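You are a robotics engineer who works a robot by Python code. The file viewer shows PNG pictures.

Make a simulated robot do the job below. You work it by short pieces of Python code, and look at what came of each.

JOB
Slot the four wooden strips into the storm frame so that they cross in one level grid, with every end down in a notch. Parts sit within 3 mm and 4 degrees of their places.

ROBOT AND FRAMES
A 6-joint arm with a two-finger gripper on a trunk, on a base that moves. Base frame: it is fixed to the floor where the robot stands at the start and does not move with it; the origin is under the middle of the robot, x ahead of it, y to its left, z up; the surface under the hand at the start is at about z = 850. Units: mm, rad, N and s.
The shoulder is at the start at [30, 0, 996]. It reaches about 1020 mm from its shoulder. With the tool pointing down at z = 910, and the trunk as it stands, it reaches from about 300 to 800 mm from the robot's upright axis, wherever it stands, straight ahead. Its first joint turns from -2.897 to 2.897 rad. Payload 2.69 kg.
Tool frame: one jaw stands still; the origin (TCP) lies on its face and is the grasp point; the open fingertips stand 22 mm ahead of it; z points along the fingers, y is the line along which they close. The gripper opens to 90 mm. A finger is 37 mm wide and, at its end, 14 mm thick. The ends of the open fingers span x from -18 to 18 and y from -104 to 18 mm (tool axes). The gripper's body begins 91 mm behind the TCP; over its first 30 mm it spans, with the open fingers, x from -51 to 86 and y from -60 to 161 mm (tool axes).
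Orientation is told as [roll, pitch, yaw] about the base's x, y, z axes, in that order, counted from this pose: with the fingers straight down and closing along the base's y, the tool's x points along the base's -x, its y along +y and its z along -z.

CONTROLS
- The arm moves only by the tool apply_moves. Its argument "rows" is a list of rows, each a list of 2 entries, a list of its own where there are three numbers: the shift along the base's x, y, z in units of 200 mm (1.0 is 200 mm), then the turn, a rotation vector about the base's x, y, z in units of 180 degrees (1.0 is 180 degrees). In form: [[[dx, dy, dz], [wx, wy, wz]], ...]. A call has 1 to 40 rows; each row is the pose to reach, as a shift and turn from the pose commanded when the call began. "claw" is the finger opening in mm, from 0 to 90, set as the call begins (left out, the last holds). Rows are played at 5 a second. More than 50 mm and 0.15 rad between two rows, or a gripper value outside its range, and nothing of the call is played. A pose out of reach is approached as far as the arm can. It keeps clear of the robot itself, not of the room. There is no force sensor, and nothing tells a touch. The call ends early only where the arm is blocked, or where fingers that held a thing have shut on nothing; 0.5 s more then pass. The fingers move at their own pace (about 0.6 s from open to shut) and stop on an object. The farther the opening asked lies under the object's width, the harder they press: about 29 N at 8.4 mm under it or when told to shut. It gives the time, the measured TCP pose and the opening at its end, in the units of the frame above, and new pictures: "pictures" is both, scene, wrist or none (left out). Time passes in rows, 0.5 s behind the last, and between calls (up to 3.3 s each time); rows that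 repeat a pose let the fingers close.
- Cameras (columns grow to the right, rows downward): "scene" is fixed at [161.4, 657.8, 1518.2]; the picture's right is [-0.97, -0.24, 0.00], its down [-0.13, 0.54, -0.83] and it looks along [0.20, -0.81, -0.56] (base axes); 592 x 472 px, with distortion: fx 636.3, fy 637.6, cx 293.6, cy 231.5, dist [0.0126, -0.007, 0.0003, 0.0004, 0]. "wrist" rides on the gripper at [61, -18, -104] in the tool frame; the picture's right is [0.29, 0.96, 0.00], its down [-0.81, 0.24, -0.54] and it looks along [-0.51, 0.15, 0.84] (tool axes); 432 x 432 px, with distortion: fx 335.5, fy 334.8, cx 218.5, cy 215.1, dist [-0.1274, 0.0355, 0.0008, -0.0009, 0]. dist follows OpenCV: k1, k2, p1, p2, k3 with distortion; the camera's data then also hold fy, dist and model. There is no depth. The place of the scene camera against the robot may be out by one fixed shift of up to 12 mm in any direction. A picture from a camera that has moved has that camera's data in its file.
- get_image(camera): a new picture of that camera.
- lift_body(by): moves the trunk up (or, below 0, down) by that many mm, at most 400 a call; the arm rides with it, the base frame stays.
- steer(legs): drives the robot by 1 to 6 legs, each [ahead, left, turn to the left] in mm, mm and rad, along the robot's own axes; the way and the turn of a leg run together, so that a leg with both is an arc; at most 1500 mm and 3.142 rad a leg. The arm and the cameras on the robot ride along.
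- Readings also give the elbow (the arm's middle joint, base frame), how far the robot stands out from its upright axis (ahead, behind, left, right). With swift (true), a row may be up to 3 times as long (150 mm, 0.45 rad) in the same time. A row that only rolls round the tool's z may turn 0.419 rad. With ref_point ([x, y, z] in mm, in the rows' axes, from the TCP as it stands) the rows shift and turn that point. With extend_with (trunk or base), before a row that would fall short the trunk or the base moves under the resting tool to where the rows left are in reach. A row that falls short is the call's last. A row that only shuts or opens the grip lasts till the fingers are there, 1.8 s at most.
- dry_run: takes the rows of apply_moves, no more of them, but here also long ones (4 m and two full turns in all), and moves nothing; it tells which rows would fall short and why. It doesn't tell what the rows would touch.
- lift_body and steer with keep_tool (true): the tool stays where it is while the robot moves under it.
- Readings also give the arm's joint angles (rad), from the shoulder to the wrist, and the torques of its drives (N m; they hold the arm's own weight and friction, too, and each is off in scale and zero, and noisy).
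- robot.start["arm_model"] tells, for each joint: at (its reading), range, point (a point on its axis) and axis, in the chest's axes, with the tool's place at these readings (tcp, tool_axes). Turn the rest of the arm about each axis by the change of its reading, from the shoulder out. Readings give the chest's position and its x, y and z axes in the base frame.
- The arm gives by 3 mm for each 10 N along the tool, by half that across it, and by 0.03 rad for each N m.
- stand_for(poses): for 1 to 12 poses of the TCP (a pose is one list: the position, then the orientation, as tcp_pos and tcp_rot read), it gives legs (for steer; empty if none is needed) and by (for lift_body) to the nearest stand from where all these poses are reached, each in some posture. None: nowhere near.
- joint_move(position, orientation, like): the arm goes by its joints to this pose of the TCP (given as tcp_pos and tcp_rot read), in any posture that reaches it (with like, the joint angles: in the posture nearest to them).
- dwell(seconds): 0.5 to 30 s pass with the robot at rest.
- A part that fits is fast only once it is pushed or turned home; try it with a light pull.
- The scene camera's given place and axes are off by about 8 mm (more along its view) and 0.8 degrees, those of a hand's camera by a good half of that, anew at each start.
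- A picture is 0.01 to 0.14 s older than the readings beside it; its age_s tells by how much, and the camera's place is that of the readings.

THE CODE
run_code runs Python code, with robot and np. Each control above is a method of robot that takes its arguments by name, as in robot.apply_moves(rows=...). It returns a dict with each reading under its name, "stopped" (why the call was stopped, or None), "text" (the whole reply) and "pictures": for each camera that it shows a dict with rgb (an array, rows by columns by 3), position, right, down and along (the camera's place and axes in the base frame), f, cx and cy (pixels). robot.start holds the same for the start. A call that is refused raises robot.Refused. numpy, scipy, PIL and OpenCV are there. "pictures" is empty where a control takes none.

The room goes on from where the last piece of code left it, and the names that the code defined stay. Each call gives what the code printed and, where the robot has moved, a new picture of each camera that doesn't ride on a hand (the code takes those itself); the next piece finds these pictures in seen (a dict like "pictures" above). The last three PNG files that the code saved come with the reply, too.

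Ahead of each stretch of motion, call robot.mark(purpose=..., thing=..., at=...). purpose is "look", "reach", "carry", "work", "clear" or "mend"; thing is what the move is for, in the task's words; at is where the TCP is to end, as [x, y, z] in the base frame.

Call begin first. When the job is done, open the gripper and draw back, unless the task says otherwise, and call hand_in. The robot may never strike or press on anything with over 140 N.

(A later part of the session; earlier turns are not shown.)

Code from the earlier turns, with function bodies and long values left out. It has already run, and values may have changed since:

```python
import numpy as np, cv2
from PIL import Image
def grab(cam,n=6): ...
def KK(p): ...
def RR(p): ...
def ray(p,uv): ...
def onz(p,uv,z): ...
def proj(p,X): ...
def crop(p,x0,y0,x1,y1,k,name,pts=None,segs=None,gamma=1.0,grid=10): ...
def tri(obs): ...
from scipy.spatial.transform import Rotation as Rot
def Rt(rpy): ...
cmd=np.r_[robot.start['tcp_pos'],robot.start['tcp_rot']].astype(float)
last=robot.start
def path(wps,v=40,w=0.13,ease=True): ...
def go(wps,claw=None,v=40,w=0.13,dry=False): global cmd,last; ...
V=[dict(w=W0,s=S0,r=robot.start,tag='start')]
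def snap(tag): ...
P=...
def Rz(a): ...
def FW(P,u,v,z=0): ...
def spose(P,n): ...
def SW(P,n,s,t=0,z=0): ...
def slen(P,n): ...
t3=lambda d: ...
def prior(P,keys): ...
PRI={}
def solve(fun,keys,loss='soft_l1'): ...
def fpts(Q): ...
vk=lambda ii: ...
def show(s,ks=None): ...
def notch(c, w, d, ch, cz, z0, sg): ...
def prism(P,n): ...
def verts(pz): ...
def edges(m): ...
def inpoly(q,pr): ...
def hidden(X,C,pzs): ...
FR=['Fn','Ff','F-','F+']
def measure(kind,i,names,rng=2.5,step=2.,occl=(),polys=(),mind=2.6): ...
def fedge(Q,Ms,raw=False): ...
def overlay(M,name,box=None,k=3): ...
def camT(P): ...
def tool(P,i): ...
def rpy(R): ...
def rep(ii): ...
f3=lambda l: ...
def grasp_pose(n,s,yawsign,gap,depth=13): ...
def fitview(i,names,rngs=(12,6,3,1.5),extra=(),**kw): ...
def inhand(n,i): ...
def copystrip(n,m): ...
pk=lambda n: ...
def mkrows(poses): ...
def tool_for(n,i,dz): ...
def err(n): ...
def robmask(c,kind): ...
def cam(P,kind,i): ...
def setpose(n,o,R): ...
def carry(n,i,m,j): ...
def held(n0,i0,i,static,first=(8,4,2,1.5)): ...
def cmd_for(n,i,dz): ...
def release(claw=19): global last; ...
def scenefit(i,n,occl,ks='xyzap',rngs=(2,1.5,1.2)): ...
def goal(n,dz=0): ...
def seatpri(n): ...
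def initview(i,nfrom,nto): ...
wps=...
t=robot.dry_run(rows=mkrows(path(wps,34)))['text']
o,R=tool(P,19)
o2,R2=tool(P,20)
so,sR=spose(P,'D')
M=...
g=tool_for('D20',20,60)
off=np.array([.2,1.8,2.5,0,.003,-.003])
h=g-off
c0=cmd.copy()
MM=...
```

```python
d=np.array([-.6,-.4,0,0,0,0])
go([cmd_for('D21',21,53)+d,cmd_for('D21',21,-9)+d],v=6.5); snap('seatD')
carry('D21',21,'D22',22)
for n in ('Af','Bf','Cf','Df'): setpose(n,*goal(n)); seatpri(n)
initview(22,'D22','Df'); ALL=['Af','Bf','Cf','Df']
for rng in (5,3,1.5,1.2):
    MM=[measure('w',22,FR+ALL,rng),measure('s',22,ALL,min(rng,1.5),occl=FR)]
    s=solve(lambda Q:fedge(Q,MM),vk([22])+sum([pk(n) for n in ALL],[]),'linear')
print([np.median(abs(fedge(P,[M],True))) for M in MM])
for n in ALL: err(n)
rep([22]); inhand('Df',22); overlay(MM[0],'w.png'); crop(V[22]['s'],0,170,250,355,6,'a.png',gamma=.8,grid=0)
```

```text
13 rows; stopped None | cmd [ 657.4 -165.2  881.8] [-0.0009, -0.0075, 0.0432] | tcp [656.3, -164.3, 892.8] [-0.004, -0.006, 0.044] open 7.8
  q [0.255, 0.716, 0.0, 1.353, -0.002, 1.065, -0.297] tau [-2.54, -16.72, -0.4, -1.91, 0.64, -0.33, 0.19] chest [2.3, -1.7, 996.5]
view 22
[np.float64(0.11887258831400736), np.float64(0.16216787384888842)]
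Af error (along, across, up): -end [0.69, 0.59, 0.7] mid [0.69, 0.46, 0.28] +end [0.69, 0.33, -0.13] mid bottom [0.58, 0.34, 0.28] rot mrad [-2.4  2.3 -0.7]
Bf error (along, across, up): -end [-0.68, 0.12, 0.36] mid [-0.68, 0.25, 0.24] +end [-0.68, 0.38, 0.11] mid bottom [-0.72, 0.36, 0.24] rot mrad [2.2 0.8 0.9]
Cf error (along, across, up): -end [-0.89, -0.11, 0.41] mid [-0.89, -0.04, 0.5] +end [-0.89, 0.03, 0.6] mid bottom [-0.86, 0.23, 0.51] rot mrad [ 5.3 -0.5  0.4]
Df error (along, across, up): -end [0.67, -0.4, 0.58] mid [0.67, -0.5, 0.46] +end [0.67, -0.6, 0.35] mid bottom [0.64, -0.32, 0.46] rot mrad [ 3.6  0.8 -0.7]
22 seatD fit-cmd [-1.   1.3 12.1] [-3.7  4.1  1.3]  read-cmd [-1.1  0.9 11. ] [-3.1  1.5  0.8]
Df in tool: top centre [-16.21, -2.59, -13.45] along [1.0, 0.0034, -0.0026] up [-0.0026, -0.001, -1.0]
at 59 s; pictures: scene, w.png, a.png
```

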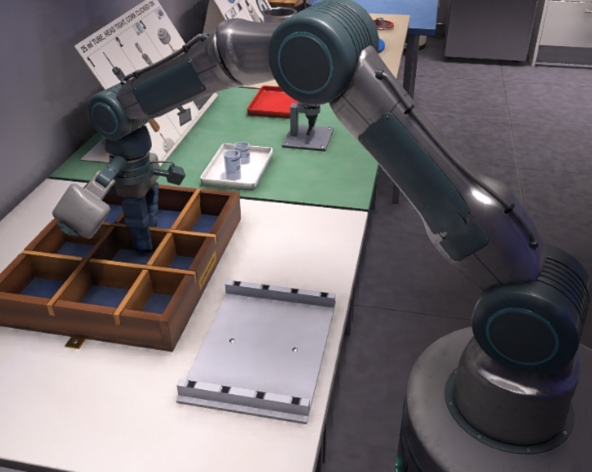

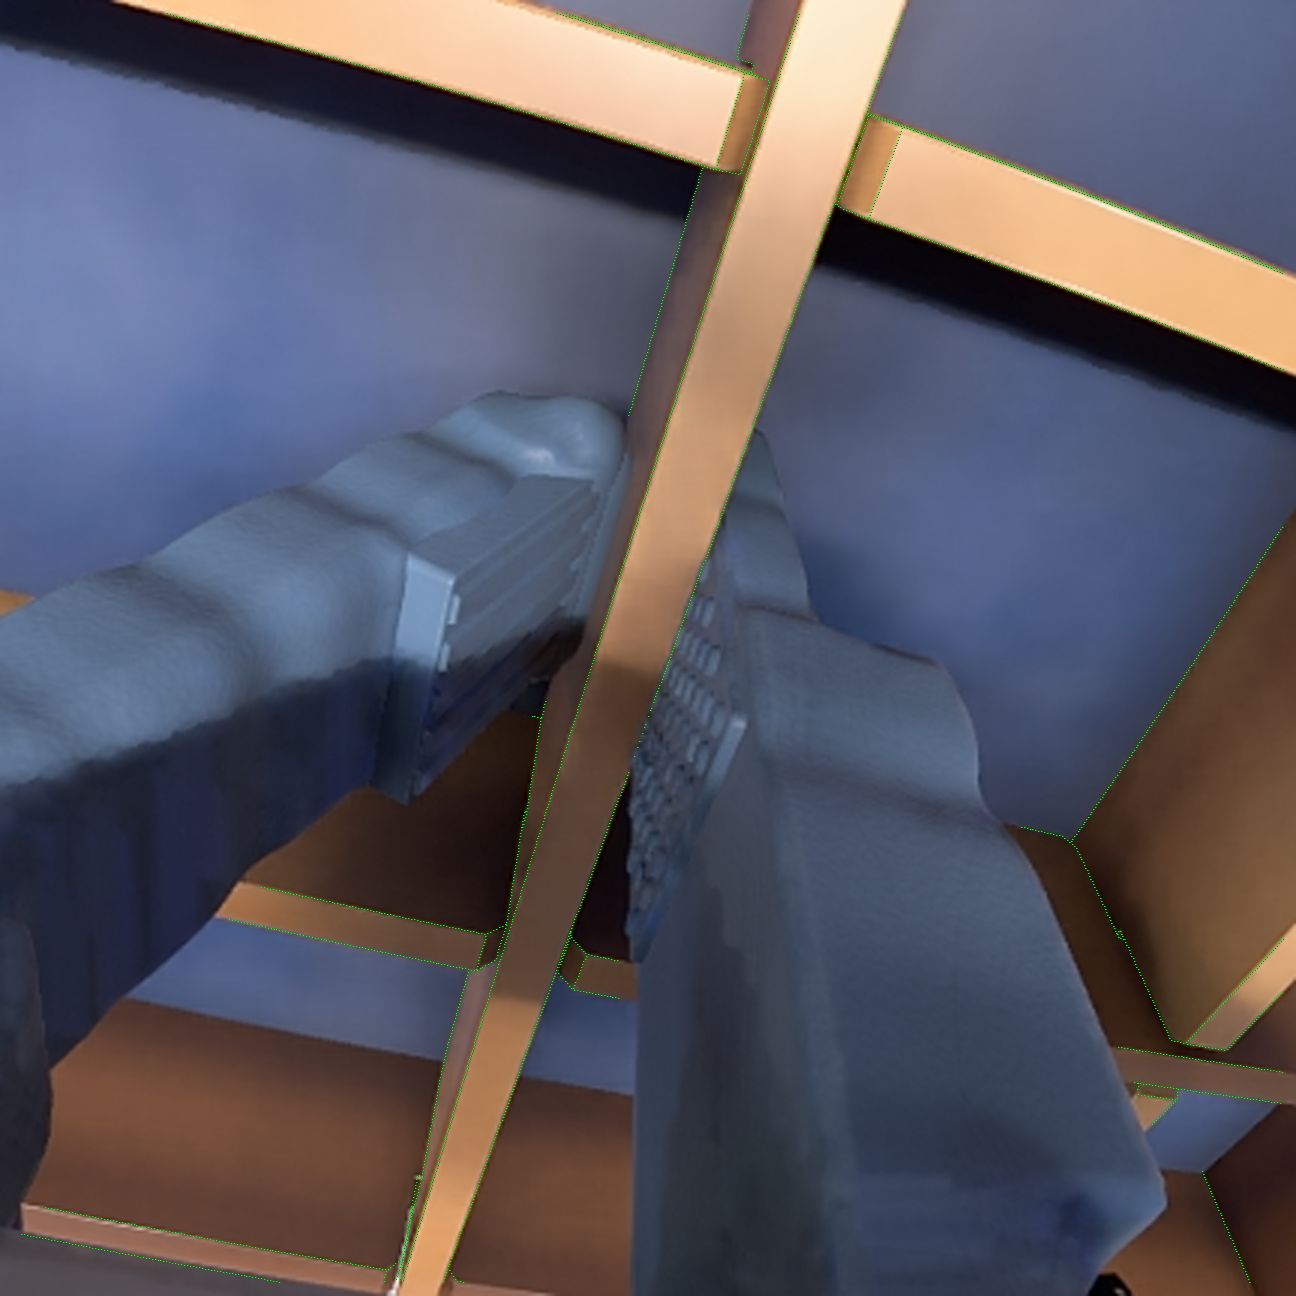

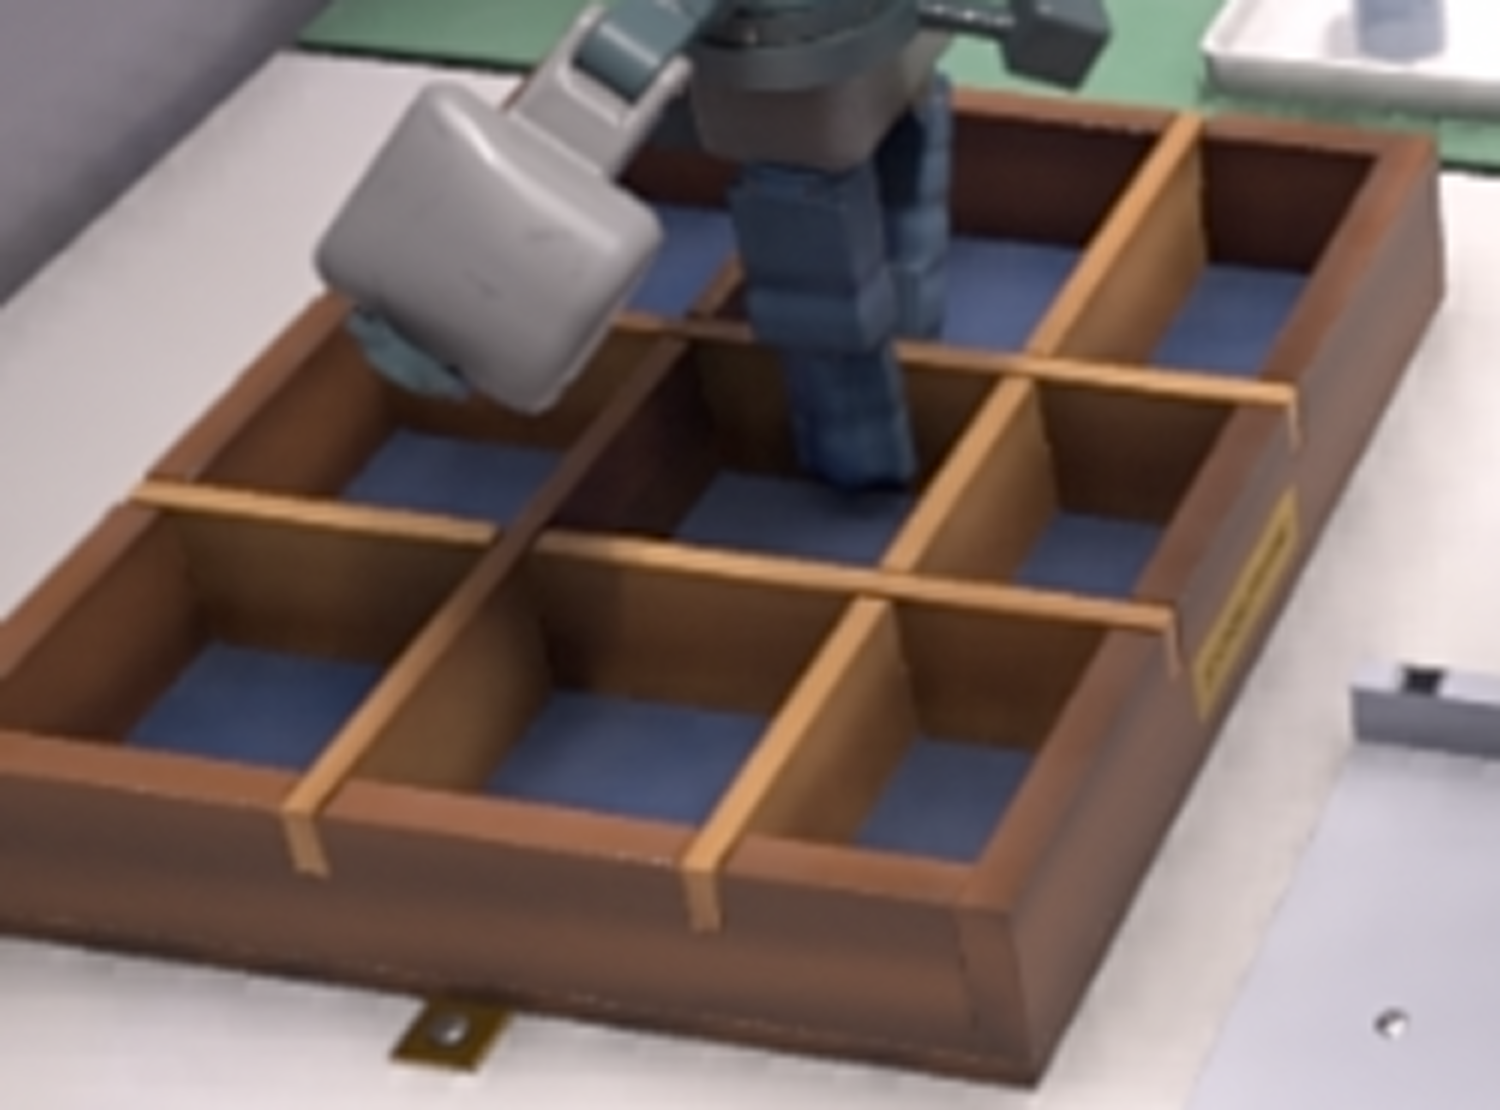

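```python
robot.mark(purpose='work',thing='short wooden strip with two bottom slots',at=[656,-164,896])
cseat=cmd.copy()
go([cseat+[0,0,13.5,0,0,0]],v=7); snap('pullD')
T=[n[0]+'23' for n in ALL]
for n,m in zip(ALL,T): carry(n,22,m,23)
fitview(23,FR,(4,2),occl=T)
for n,m in zip(ALL,T):
    carry(n,22,m,23); seatpri(m); PRI[m+'z']=(P['fz']+2,4); PRI[m+'p']=(0,.02)
for rng in (6,3,1.5,1.2):
    MM=[measure('w',23,FR+T,rng),measure('s',23,T,min(rng,2),occl=FR)]
    s=solve(lambda Q:fedge(Q,MM),vk([23])+sum([pk(n) for n in T],[]),'linear')
for n in T: err(n)
rep([23])
Image.fromarray(np.hstack([V[22]['w']['rgb'],V[23]['w']['rgb']]).astype(np.uint8)).resize((1728,864),Image.LANCZOS).save('w.png'); crop(V[23]['s'],0,170,250,355,6,'a.png',gamma=.8,grid=0)
```

```text
4 rows; stopped None | cmd [ 657.4 -165.2  895.3] [-0.0009, -0.0075, 0.0432] | tcp [657.8, -164.1, 896.7] [-0.001, -0.009, 0.045] open 7.8
  q [0.257, 0.705, 0.0, 1.358, 0.002, 1.066, -0.3] tau [-0.17, -30.38, -0.44, -9.33, 0.23, 0.03, 0.13] chest [4.1, -0.2, 995.8]
view 23
view 23 n 325 median px 0.1685881506410183
A23 error (along, across, up): -end [0.6, 0.21, 0.22] mid [0.6, 0.35, 0.26] +end [0.6, 0.48, 0.29] mid bottom [0.61, 0.26, 0.26] rot mrad [-1.7 -0.2  0.8]
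B23 error (along, across, up): -end [-0.5, 0.37, 0.64] mid [-0.5, 0.34, 0.32] +end [-0.5, 0.31, -0.0] mid bottom [-0.61, 0.39, 0.32] rot mrad [ 1.1  2.1 -0.2]
C23 error (along, across, up): -end [-0.78, -0.08, 0.37] mid [-0.78, 0.07, 0.43] +end [-0.78, 0.21, 0.49] mid bottom [-0.77, 0.24, 0.43] rot mrad [ 3.4 -0.3  0.8]
D23 error (along, across, up): -end [0.46, -0.38, 3.54] mid [0.46, -0.4, 3.33] +end [0.46, -0.41, 3.12] mid bottom [0.39, -0.39, 3.33] rot mrad [ 0.   1.4 -0.1]
23 pullD fit-cmd [-0.9  1.2  1.5] [0.1 1.9 1.5]  read-cmd [0.4 1.1 1.4] [-0.1 -1.5  1.8]
at 60 s; pictures: scene, w.png, a.png
```

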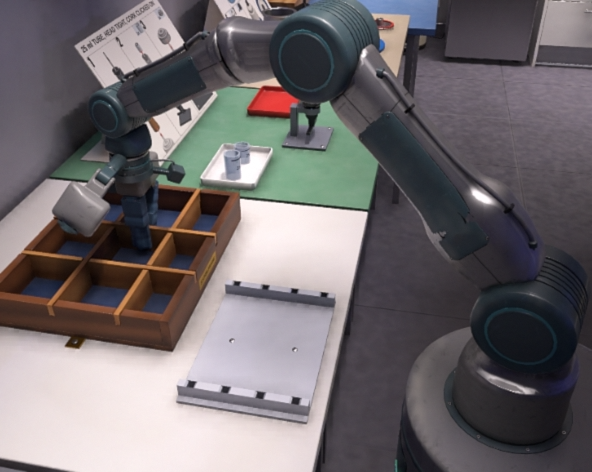

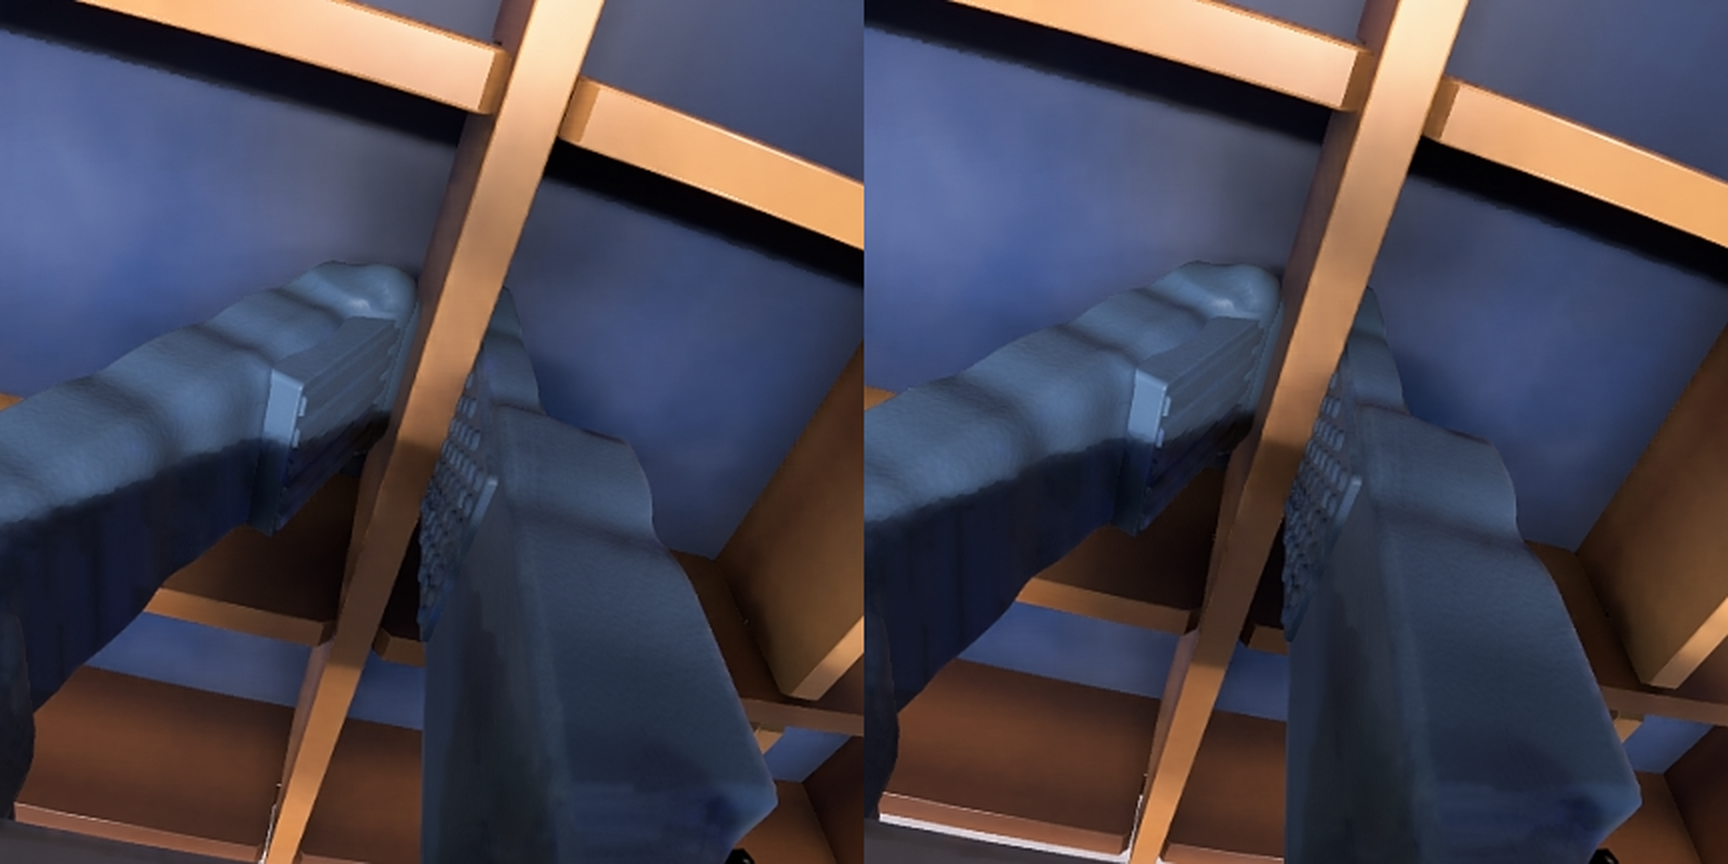

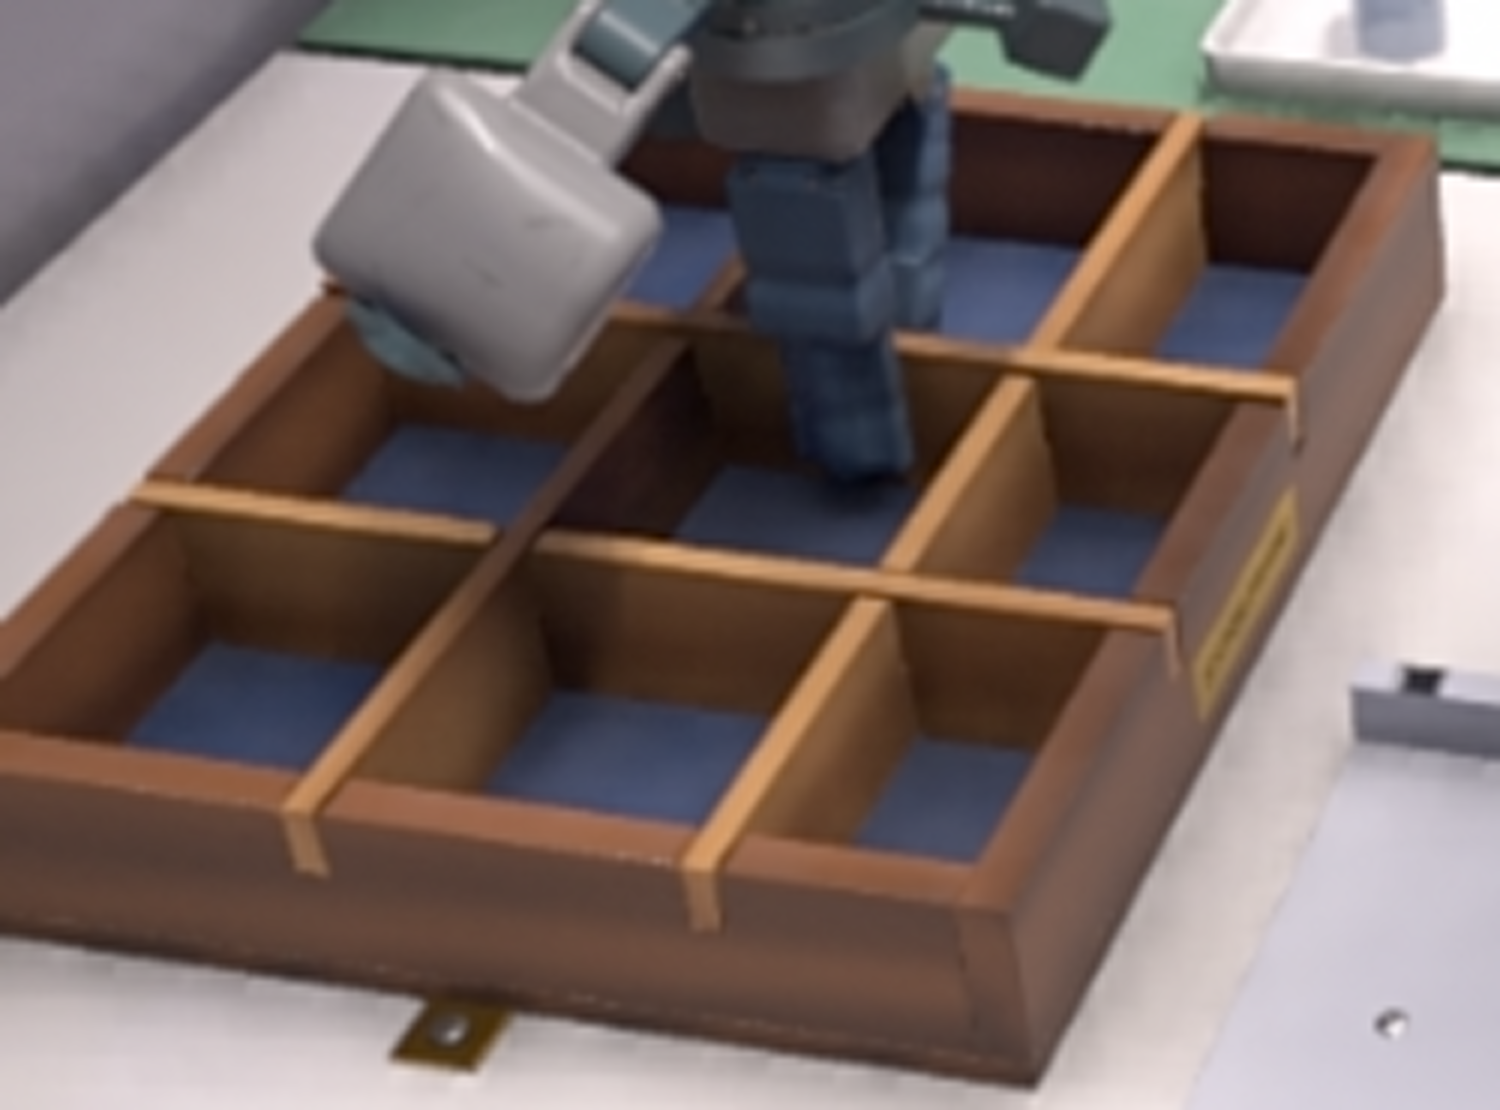

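```python
robot.mark(purpose='work',thing='short wooden strip with two bottom slots',at=[656,-164,893])
go([cseat+[0,0,7.5,0,0,0]],v=5)
robot.mark(purpose='clear',thing='short wooden strip with two bottom slots',at=[500,-125,1080])
release(24); c0=cmd.copy()
go([c0+[0,2.5,10,0,0,0],c0+[0,4,58,0,0,0],np.r_[625,-155,990,0,0,.043],np.r_[500,-125,1080,0,0,.043]],claw=45,v=34); snap('end')
i=len(V)-1
for n in ALL: setpose(n,*goal(n)); seatpri(n); PRI[n+'z']=(P['fz'],4); PRI[n+'p']=(0,.02)
fitview(i,FR+ALL,(5,3,1.5))
for rng in (2.5,1.5,1.2):
    MM=[measure('w',i,FR+ALL,rng),measure('s',i,ALL,min(rng,2),occl=FR)]
    s=solve(lambda Q:fedge(Q,MM),vk([i])+sum([pk(n) for n in ALL],[]),'linear')
for n in ALL: err(n)
overlay(MM[0],'w.png'); crop(V[i]['s'],0,170,250,355,6,'a.png',gamma=.8,grid=0)
```

```text
3 rows; stopped None | cmd [ 657.4 -165.2  889.3] [-0.0009, -0.0075, 0.0432] | tcp [655.9, -164.7, 893.5] [-0.001, -0.008, 0.045] open 7.8
  q [0.257, 0.709, 0.0, 1.361, 0.0, 1.061, -0.3] tau [-0.27, -27.65, -0.45, -9.18, -0.03, 0.13, 0.21] chest [3.9, 0.0, 995.9]
opening 24.0 None
10 rows; stopped None | cmd [ 500. -125. 1080.] [0.0, 0.0, 0.043] | tcp [500.5, -123.9, 1080.2] [-0.003, 0.0, 0.045] open 44.7
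  q [0.258, 0.185, 0.0, 1.672, -0.002, 1.283, -0.3] tau [-0.56, -18.94, -0.42, -9.95, -0.04, 0.05, 0.19] chest [2.3, 0.4, 994.7]
view 24
view 24 n 2775 median px 0.13492587637305598
Af error (along, across, up): -end [0.15, 1.27, 0.59] mid [0.15, 0.58, 0.05] +end [0.15, -0.11, -0.49] mid bottom [-0.0, 0.24, 0.05] rot mrad [-6.9  3.  -3.7]
Bf error (along, across, up): -end [-0.5, 0.15, 0.37] mid [-0.5, 0.13, 0.07] +end [-0.5, 0.1, -0.24] mid bottom [-0.6, -0.13, 0.07] rot mrad [-5.2  2.  -0.2]
Cf error (along, across, up): -end [-0.59, 0.33, -0.13] mid [-0.59, -0.18, 0.26] +end [-0.59, -0.69, 0.65] mid bottom [-0.48, -0.03, 0.26] rot mrad [ 2.9 -2.1 -2.8]
Df error (along, across, up): -end [-0.14, 0.42, -0.24] mid [-0.14, 0.08, 0.26] +end [-0.14, -0.26, 0.76] mid bottom [0.03, 0.39, 0.26] rot mrad [ 6.2 -3.4 -2.3]
at 64 s; pictures: scene, w.png, a.png
```

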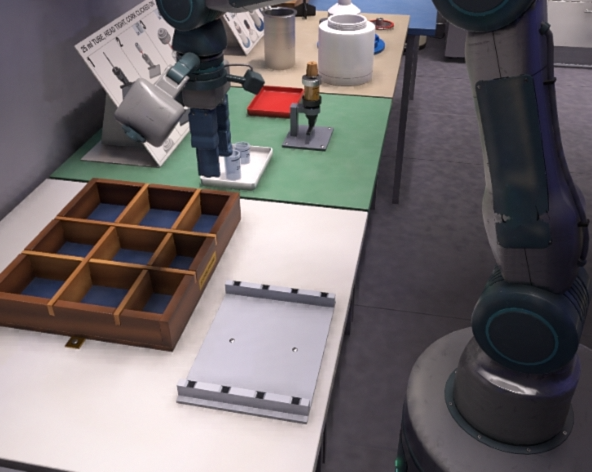

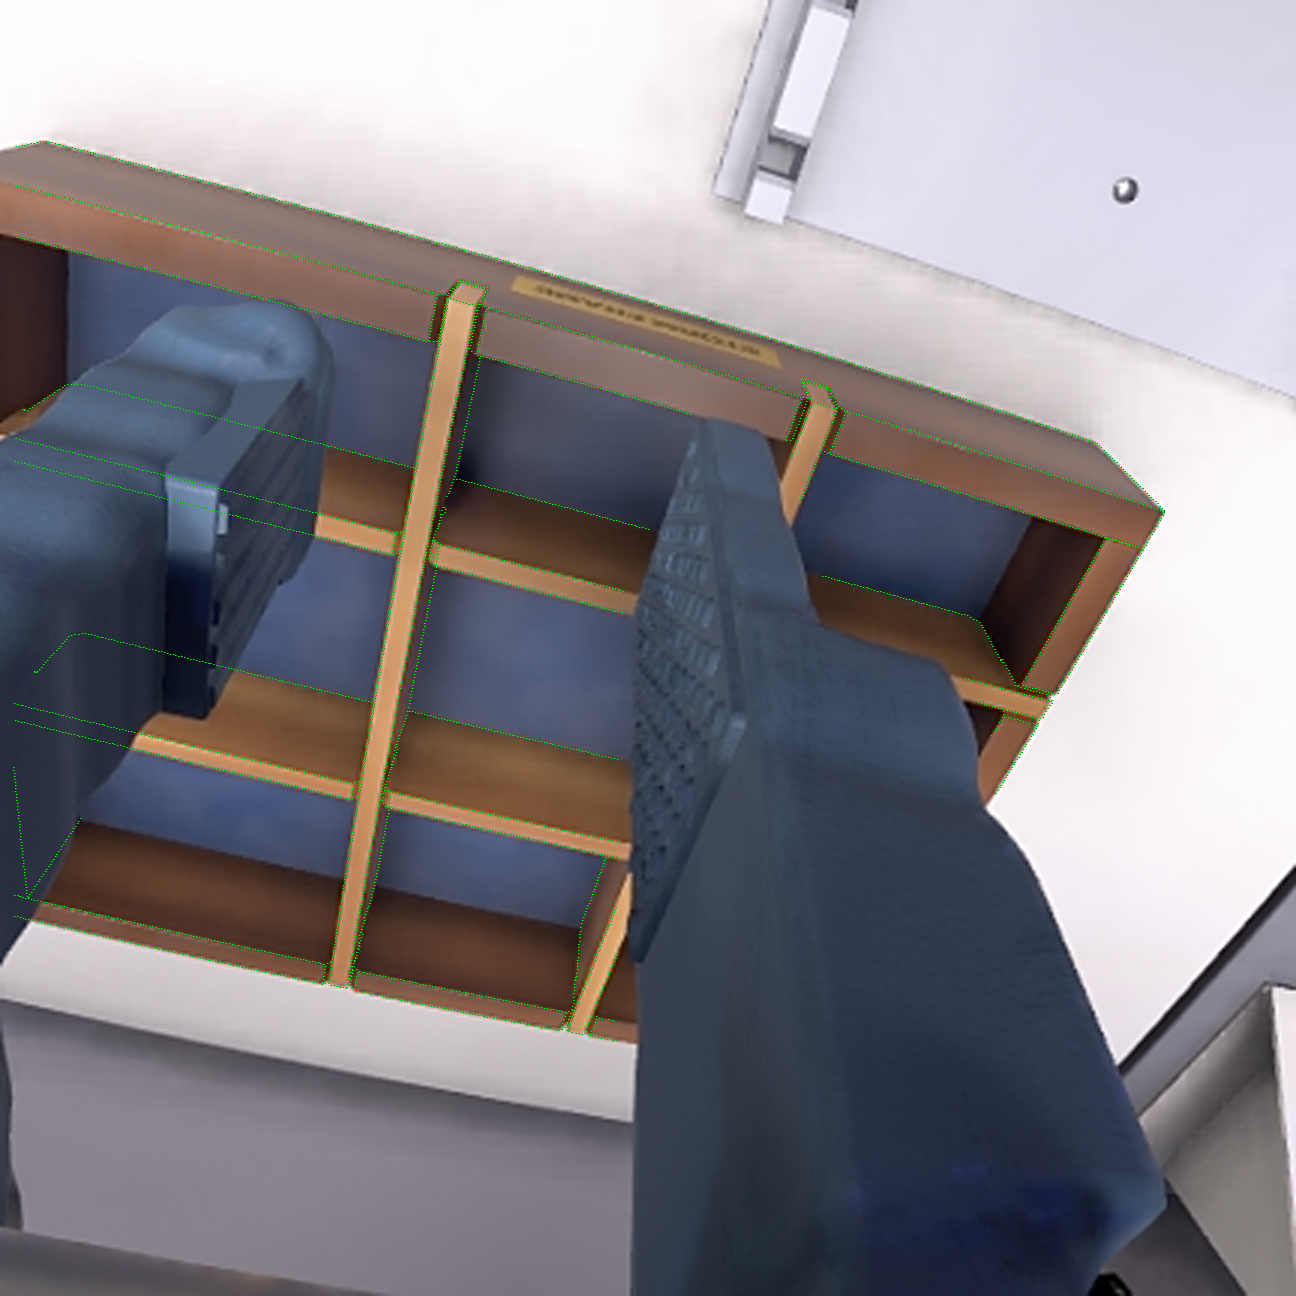

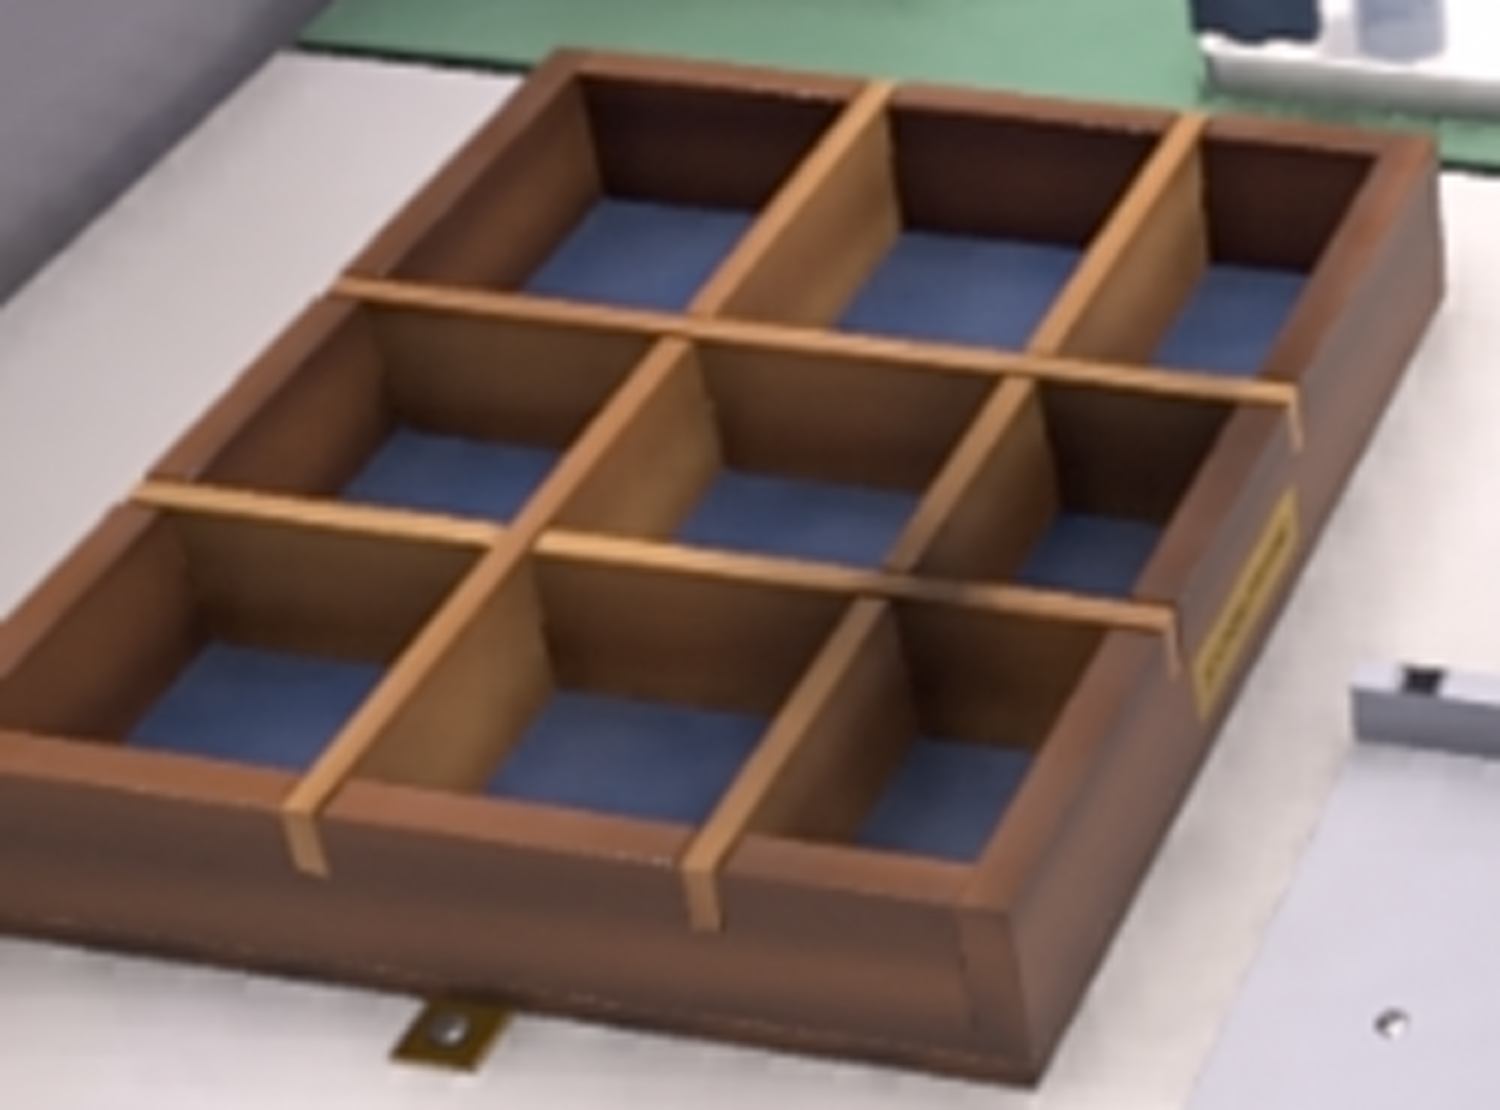

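Request:
hand_in()

```text
Handed in.
```

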